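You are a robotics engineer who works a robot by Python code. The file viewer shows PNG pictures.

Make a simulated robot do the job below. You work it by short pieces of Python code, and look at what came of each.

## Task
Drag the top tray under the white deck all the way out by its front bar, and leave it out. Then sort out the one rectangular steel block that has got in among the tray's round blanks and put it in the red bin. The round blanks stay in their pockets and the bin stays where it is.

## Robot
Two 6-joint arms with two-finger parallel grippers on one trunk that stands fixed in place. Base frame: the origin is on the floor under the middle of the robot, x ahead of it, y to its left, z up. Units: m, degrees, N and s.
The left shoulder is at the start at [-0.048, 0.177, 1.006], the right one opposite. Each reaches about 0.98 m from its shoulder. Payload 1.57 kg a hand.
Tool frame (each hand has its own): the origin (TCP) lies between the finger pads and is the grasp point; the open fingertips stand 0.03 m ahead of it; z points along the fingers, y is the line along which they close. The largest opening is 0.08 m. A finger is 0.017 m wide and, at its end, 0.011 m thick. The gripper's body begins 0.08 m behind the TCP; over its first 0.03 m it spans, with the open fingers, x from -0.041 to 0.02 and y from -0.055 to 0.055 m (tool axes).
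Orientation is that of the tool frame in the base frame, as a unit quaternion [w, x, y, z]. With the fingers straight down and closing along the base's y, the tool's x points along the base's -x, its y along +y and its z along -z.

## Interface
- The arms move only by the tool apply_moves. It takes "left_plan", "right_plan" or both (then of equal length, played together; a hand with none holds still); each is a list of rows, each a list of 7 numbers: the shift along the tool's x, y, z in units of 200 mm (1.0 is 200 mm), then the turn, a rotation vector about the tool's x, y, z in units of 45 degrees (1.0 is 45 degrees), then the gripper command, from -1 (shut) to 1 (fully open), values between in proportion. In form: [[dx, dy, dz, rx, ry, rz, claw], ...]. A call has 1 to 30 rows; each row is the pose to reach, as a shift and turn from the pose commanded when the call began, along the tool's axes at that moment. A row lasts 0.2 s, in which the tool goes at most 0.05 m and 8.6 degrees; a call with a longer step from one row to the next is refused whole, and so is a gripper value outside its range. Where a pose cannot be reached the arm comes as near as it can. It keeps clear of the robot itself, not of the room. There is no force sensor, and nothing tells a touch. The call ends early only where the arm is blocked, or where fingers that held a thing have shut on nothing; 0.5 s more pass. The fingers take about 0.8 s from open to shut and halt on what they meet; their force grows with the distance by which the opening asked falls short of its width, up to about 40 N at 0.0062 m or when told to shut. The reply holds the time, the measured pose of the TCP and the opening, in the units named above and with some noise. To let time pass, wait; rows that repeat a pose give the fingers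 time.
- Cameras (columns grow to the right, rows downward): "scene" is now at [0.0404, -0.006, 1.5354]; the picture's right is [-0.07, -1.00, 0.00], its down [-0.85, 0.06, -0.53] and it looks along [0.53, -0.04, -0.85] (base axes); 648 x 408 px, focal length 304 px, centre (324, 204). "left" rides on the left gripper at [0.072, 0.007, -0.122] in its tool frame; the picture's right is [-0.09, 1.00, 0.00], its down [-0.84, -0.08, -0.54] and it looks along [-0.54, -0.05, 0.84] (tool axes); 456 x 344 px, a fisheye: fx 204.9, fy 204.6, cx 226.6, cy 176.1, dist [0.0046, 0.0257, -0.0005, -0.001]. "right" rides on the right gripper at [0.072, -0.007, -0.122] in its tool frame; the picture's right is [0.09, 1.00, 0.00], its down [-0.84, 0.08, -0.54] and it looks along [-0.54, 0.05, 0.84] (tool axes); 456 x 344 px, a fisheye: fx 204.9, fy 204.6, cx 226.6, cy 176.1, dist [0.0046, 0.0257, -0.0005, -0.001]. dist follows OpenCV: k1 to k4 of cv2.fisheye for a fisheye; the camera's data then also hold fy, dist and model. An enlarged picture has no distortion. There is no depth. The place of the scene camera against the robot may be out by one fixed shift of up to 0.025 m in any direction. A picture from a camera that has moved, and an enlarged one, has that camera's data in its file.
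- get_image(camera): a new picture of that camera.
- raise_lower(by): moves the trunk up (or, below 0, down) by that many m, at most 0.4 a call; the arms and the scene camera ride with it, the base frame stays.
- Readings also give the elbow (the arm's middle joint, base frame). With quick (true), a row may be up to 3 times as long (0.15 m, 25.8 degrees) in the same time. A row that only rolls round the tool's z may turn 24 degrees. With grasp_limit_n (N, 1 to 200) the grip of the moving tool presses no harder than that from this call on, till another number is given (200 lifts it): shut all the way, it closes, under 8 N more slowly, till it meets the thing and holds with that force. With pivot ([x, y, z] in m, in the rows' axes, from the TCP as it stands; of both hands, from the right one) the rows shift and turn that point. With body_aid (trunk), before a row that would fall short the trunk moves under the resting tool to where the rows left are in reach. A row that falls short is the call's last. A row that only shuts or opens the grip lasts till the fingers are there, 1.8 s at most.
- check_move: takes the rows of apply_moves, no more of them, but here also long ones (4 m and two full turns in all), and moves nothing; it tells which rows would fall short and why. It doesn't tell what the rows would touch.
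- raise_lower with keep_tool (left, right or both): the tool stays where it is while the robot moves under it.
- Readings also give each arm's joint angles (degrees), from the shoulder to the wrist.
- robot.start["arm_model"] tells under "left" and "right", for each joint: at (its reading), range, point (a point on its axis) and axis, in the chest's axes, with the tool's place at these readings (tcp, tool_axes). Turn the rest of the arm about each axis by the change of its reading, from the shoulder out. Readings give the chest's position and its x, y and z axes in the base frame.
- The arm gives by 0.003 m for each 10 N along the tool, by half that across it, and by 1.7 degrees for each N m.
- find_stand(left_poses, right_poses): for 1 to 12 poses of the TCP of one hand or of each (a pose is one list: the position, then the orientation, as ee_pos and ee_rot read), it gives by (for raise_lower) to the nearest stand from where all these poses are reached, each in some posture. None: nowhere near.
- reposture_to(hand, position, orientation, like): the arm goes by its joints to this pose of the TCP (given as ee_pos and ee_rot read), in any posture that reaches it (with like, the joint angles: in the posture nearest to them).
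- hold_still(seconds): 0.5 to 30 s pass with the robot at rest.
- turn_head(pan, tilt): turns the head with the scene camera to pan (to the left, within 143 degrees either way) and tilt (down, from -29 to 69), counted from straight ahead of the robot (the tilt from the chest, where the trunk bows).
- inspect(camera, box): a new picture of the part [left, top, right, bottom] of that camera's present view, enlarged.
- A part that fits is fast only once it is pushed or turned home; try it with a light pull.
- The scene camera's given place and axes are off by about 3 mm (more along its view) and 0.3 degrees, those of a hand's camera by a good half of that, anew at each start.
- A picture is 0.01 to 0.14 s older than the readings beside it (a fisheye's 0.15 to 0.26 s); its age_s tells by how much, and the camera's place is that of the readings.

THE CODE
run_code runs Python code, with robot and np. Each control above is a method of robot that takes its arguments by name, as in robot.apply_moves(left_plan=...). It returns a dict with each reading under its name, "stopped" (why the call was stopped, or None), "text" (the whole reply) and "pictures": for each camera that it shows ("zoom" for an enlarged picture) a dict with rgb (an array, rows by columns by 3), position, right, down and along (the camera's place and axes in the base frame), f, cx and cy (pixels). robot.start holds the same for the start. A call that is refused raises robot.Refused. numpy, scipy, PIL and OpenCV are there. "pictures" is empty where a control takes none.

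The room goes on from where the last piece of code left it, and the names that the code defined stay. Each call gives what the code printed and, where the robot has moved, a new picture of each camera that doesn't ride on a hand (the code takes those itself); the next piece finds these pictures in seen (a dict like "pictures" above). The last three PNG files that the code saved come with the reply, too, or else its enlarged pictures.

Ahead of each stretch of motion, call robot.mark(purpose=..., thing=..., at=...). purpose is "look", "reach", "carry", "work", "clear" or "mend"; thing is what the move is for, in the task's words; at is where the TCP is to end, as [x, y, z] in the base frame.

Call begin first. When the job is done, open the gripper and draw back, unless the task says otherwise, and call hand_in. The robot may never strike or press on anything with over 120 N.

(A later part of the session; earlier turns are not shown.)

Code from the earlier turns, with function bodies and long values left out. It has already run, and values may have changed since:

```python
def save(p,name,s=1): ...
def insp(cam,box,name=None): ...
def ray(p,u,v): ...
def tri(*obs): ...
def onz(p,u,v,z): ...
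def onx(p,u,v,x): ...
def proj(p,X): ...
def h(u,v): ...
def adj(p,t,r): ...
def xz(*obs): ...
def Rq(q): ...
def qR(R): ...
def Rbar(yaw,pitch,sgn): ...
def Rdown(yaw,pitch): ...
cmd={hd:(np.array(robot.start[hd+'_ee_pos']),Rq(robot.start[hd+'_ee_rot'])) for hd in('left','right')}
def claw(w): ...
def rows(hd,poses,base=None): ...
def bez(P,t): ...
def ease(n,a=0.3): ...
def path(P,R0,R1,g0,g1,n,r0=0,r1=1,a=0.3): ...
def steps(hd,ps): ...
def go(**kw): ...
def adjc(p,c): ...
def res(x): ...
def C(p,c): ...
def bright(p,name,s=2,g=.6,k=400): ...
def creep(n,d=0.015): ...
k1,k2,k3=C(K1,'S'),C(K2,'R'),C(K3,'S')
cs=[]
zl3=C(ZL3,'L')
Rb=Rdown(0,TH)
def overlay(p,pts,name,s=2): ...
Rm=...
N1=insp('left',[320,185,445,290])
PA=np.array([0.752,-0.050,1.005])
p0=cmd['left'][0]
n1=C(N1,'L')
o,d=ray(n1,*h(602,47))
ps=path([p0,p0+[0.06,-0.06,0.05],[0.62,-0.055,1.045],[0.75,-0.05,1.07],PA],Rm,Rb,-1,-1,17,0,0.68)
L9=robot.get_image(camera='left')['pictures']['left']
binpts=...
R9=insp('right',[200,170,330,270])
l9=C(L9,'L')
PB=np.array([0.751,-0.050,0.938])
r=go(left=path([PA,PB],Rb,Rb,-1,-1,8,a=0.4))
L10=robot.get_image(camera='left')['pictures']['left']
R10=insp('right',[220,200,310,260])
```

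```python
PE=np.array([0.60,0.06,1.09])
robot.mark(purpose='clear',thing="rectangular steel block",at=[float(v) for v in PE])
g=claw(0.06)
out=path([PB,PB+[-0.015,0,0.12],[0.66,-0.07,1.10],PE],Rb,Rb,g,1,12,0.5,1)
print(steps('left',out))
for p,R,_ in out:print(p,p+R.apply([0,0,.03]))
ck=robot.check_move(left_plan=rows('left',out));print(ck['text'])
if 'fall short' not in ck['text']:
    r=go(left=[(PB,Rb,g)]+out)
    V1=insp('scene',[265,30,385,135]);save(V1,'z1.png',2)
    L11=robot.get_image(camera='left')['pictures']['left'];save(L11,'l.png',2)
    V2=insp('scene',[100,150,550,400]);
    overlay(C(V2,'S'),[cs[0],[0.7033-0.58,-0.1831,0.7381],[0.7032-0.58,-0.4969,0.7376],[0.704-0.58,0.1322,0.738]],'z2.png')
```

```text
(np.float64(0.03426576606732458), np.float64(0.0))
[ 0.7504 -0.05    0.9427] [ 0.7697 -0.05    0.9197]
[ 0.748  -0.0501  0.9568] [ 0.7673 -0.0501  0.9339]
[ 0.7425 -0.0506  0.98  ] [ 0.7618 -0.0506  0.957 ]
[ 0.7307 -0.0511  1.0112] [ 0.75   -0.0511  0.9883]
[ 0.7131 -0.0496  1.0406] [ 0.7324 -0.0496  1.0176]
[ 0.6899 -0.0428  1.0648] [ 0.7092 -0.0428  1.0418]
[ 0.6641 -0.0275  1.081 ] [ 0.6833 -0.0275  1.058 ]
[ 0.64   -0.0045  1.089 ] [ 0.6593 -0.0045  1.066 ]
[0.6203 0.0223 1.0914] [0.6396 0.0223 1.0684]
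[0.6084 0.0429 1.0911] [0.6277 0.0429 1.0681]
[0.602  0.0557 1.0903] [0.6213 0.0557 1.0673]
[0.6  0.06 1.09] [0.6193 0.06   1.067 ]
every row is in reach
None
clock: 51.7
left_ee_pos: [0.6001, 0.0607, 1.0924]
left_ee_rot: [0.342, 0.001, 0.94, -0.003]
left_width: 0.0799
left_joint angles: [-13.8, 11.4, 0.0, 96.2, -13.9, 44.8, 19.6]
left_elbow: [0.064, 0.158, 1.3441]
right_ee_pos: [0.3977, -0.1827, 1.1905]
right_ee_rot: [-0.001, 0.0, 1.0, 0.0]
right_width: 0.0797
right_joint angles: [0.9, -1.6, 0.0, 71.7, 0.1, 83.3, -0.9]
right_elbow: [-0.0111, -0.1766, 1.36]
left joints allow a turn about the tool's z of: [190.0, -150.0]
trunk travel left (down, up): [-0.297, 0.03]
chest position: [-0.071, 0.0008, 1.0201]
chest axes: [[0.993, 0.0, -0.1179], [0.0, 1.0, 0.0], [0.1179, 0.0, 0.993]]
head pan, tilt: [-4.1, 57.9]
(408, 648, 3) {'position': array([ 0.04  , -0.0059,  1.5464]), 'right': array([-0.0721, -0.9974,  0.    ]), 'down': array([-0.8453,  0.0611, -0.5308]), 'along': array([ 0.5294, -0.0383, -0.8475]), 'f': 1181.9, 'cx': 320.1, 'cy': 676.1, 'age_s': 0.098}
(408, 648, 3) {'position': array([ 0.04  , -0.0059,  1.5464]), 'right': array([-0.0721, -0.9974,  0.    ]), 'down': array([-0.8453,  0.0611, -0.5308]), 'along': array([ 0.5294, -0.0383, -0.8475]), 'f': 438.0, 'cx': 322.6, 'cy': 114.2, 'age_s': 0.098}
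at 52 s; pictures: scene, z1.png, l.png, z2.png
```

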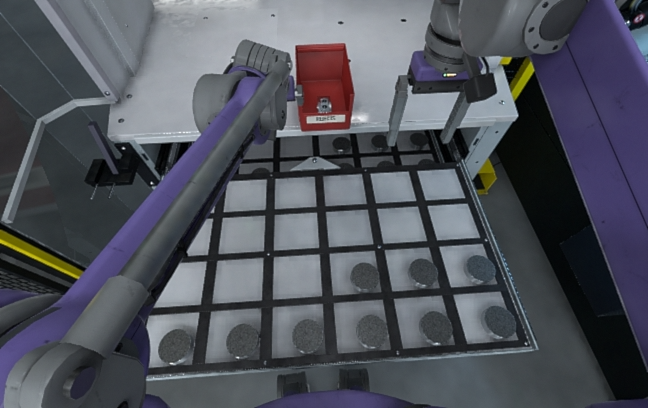

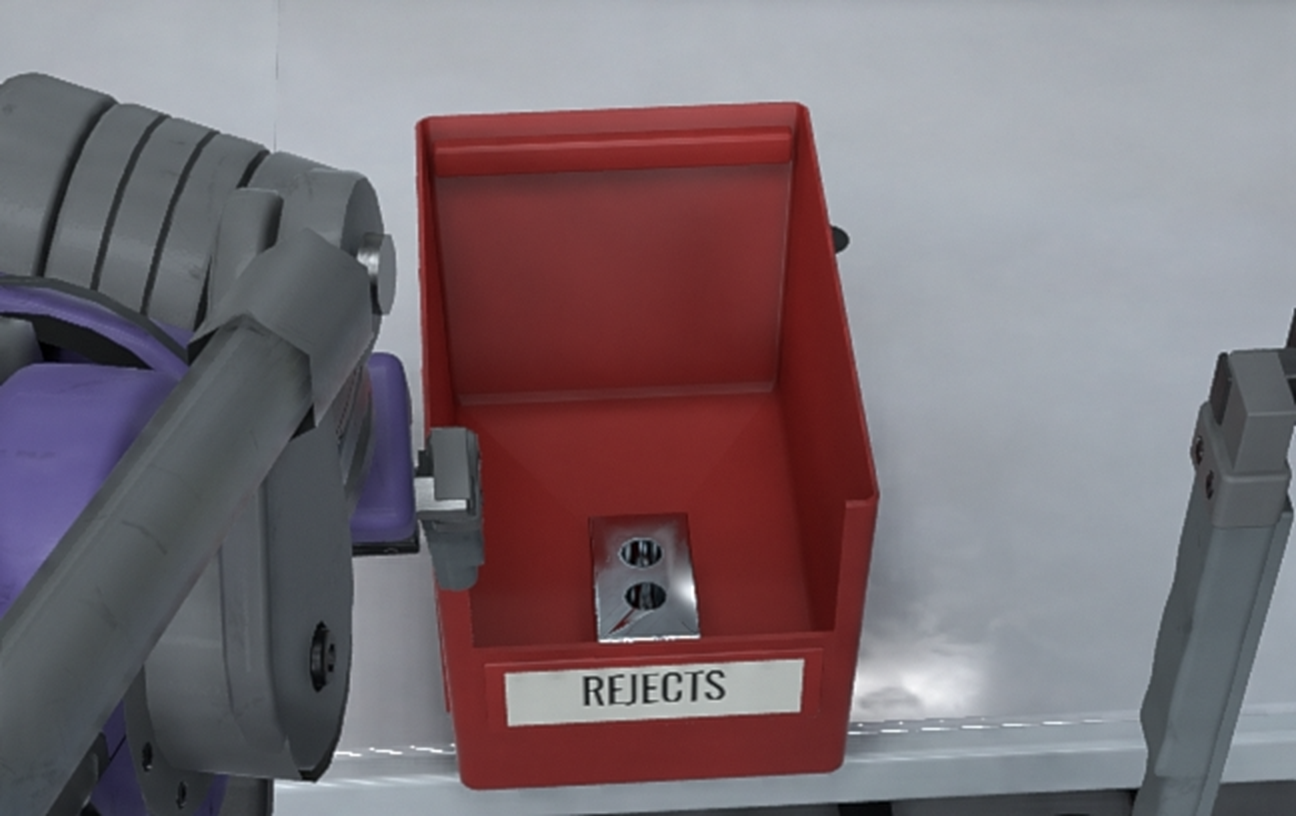

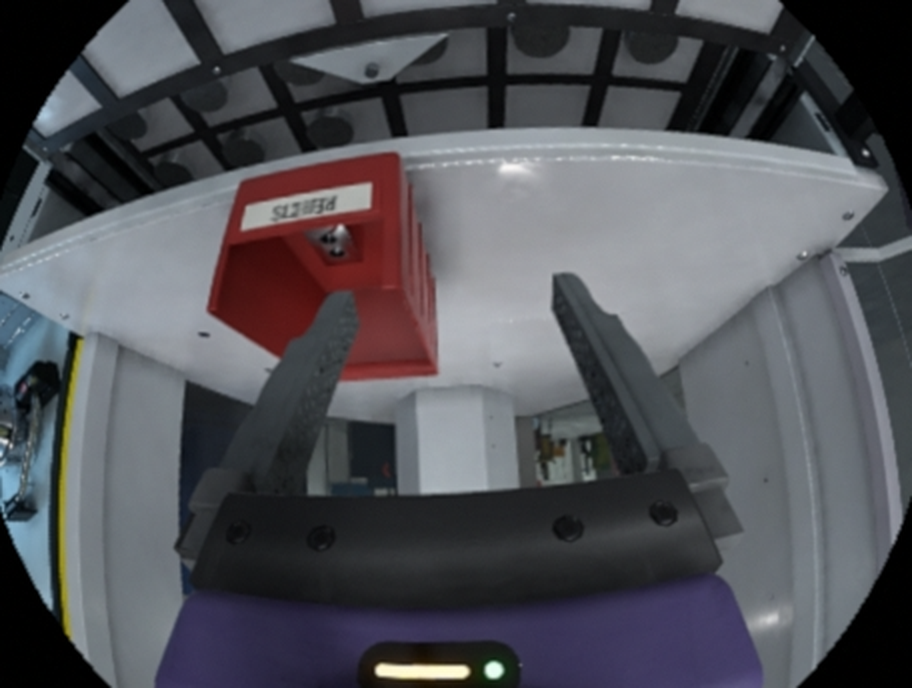

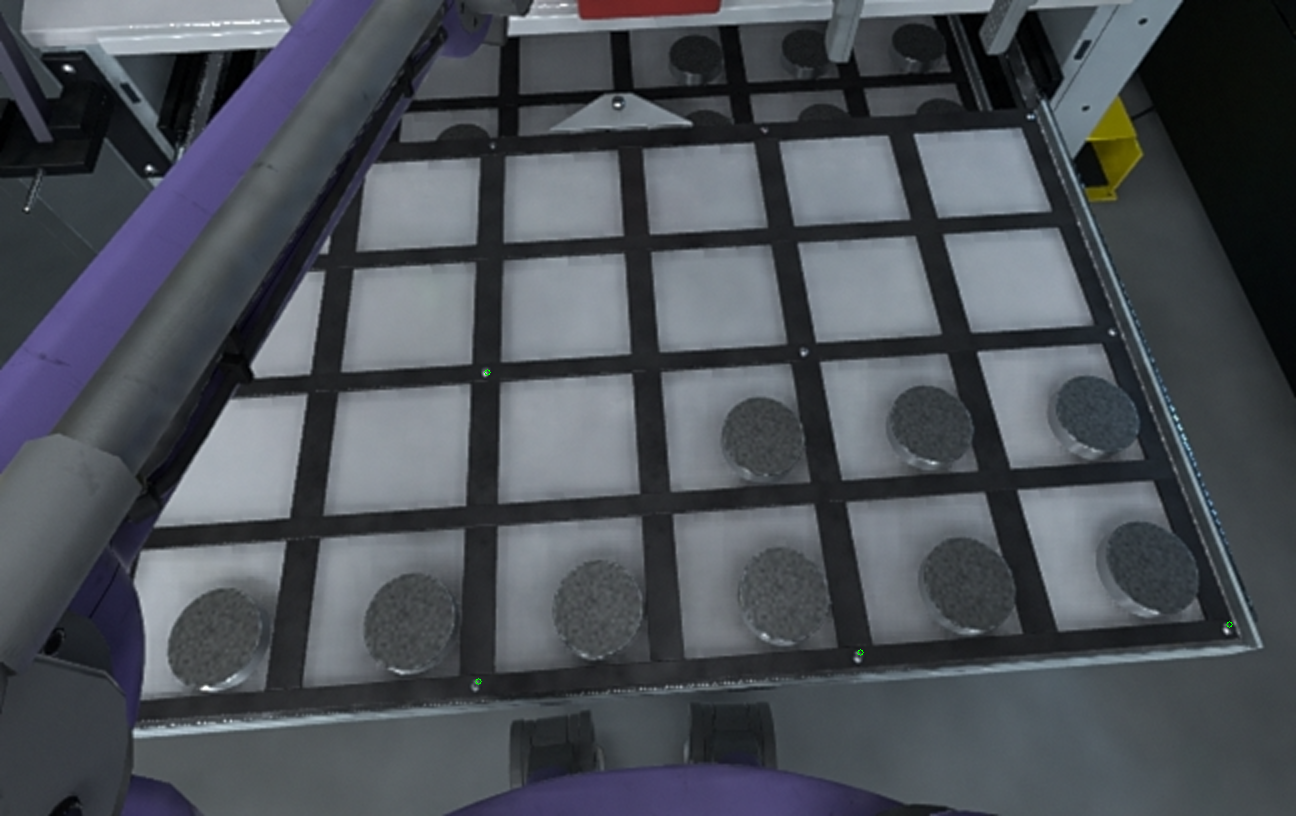

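Request:
hand_in()

```text
Handed in.
```

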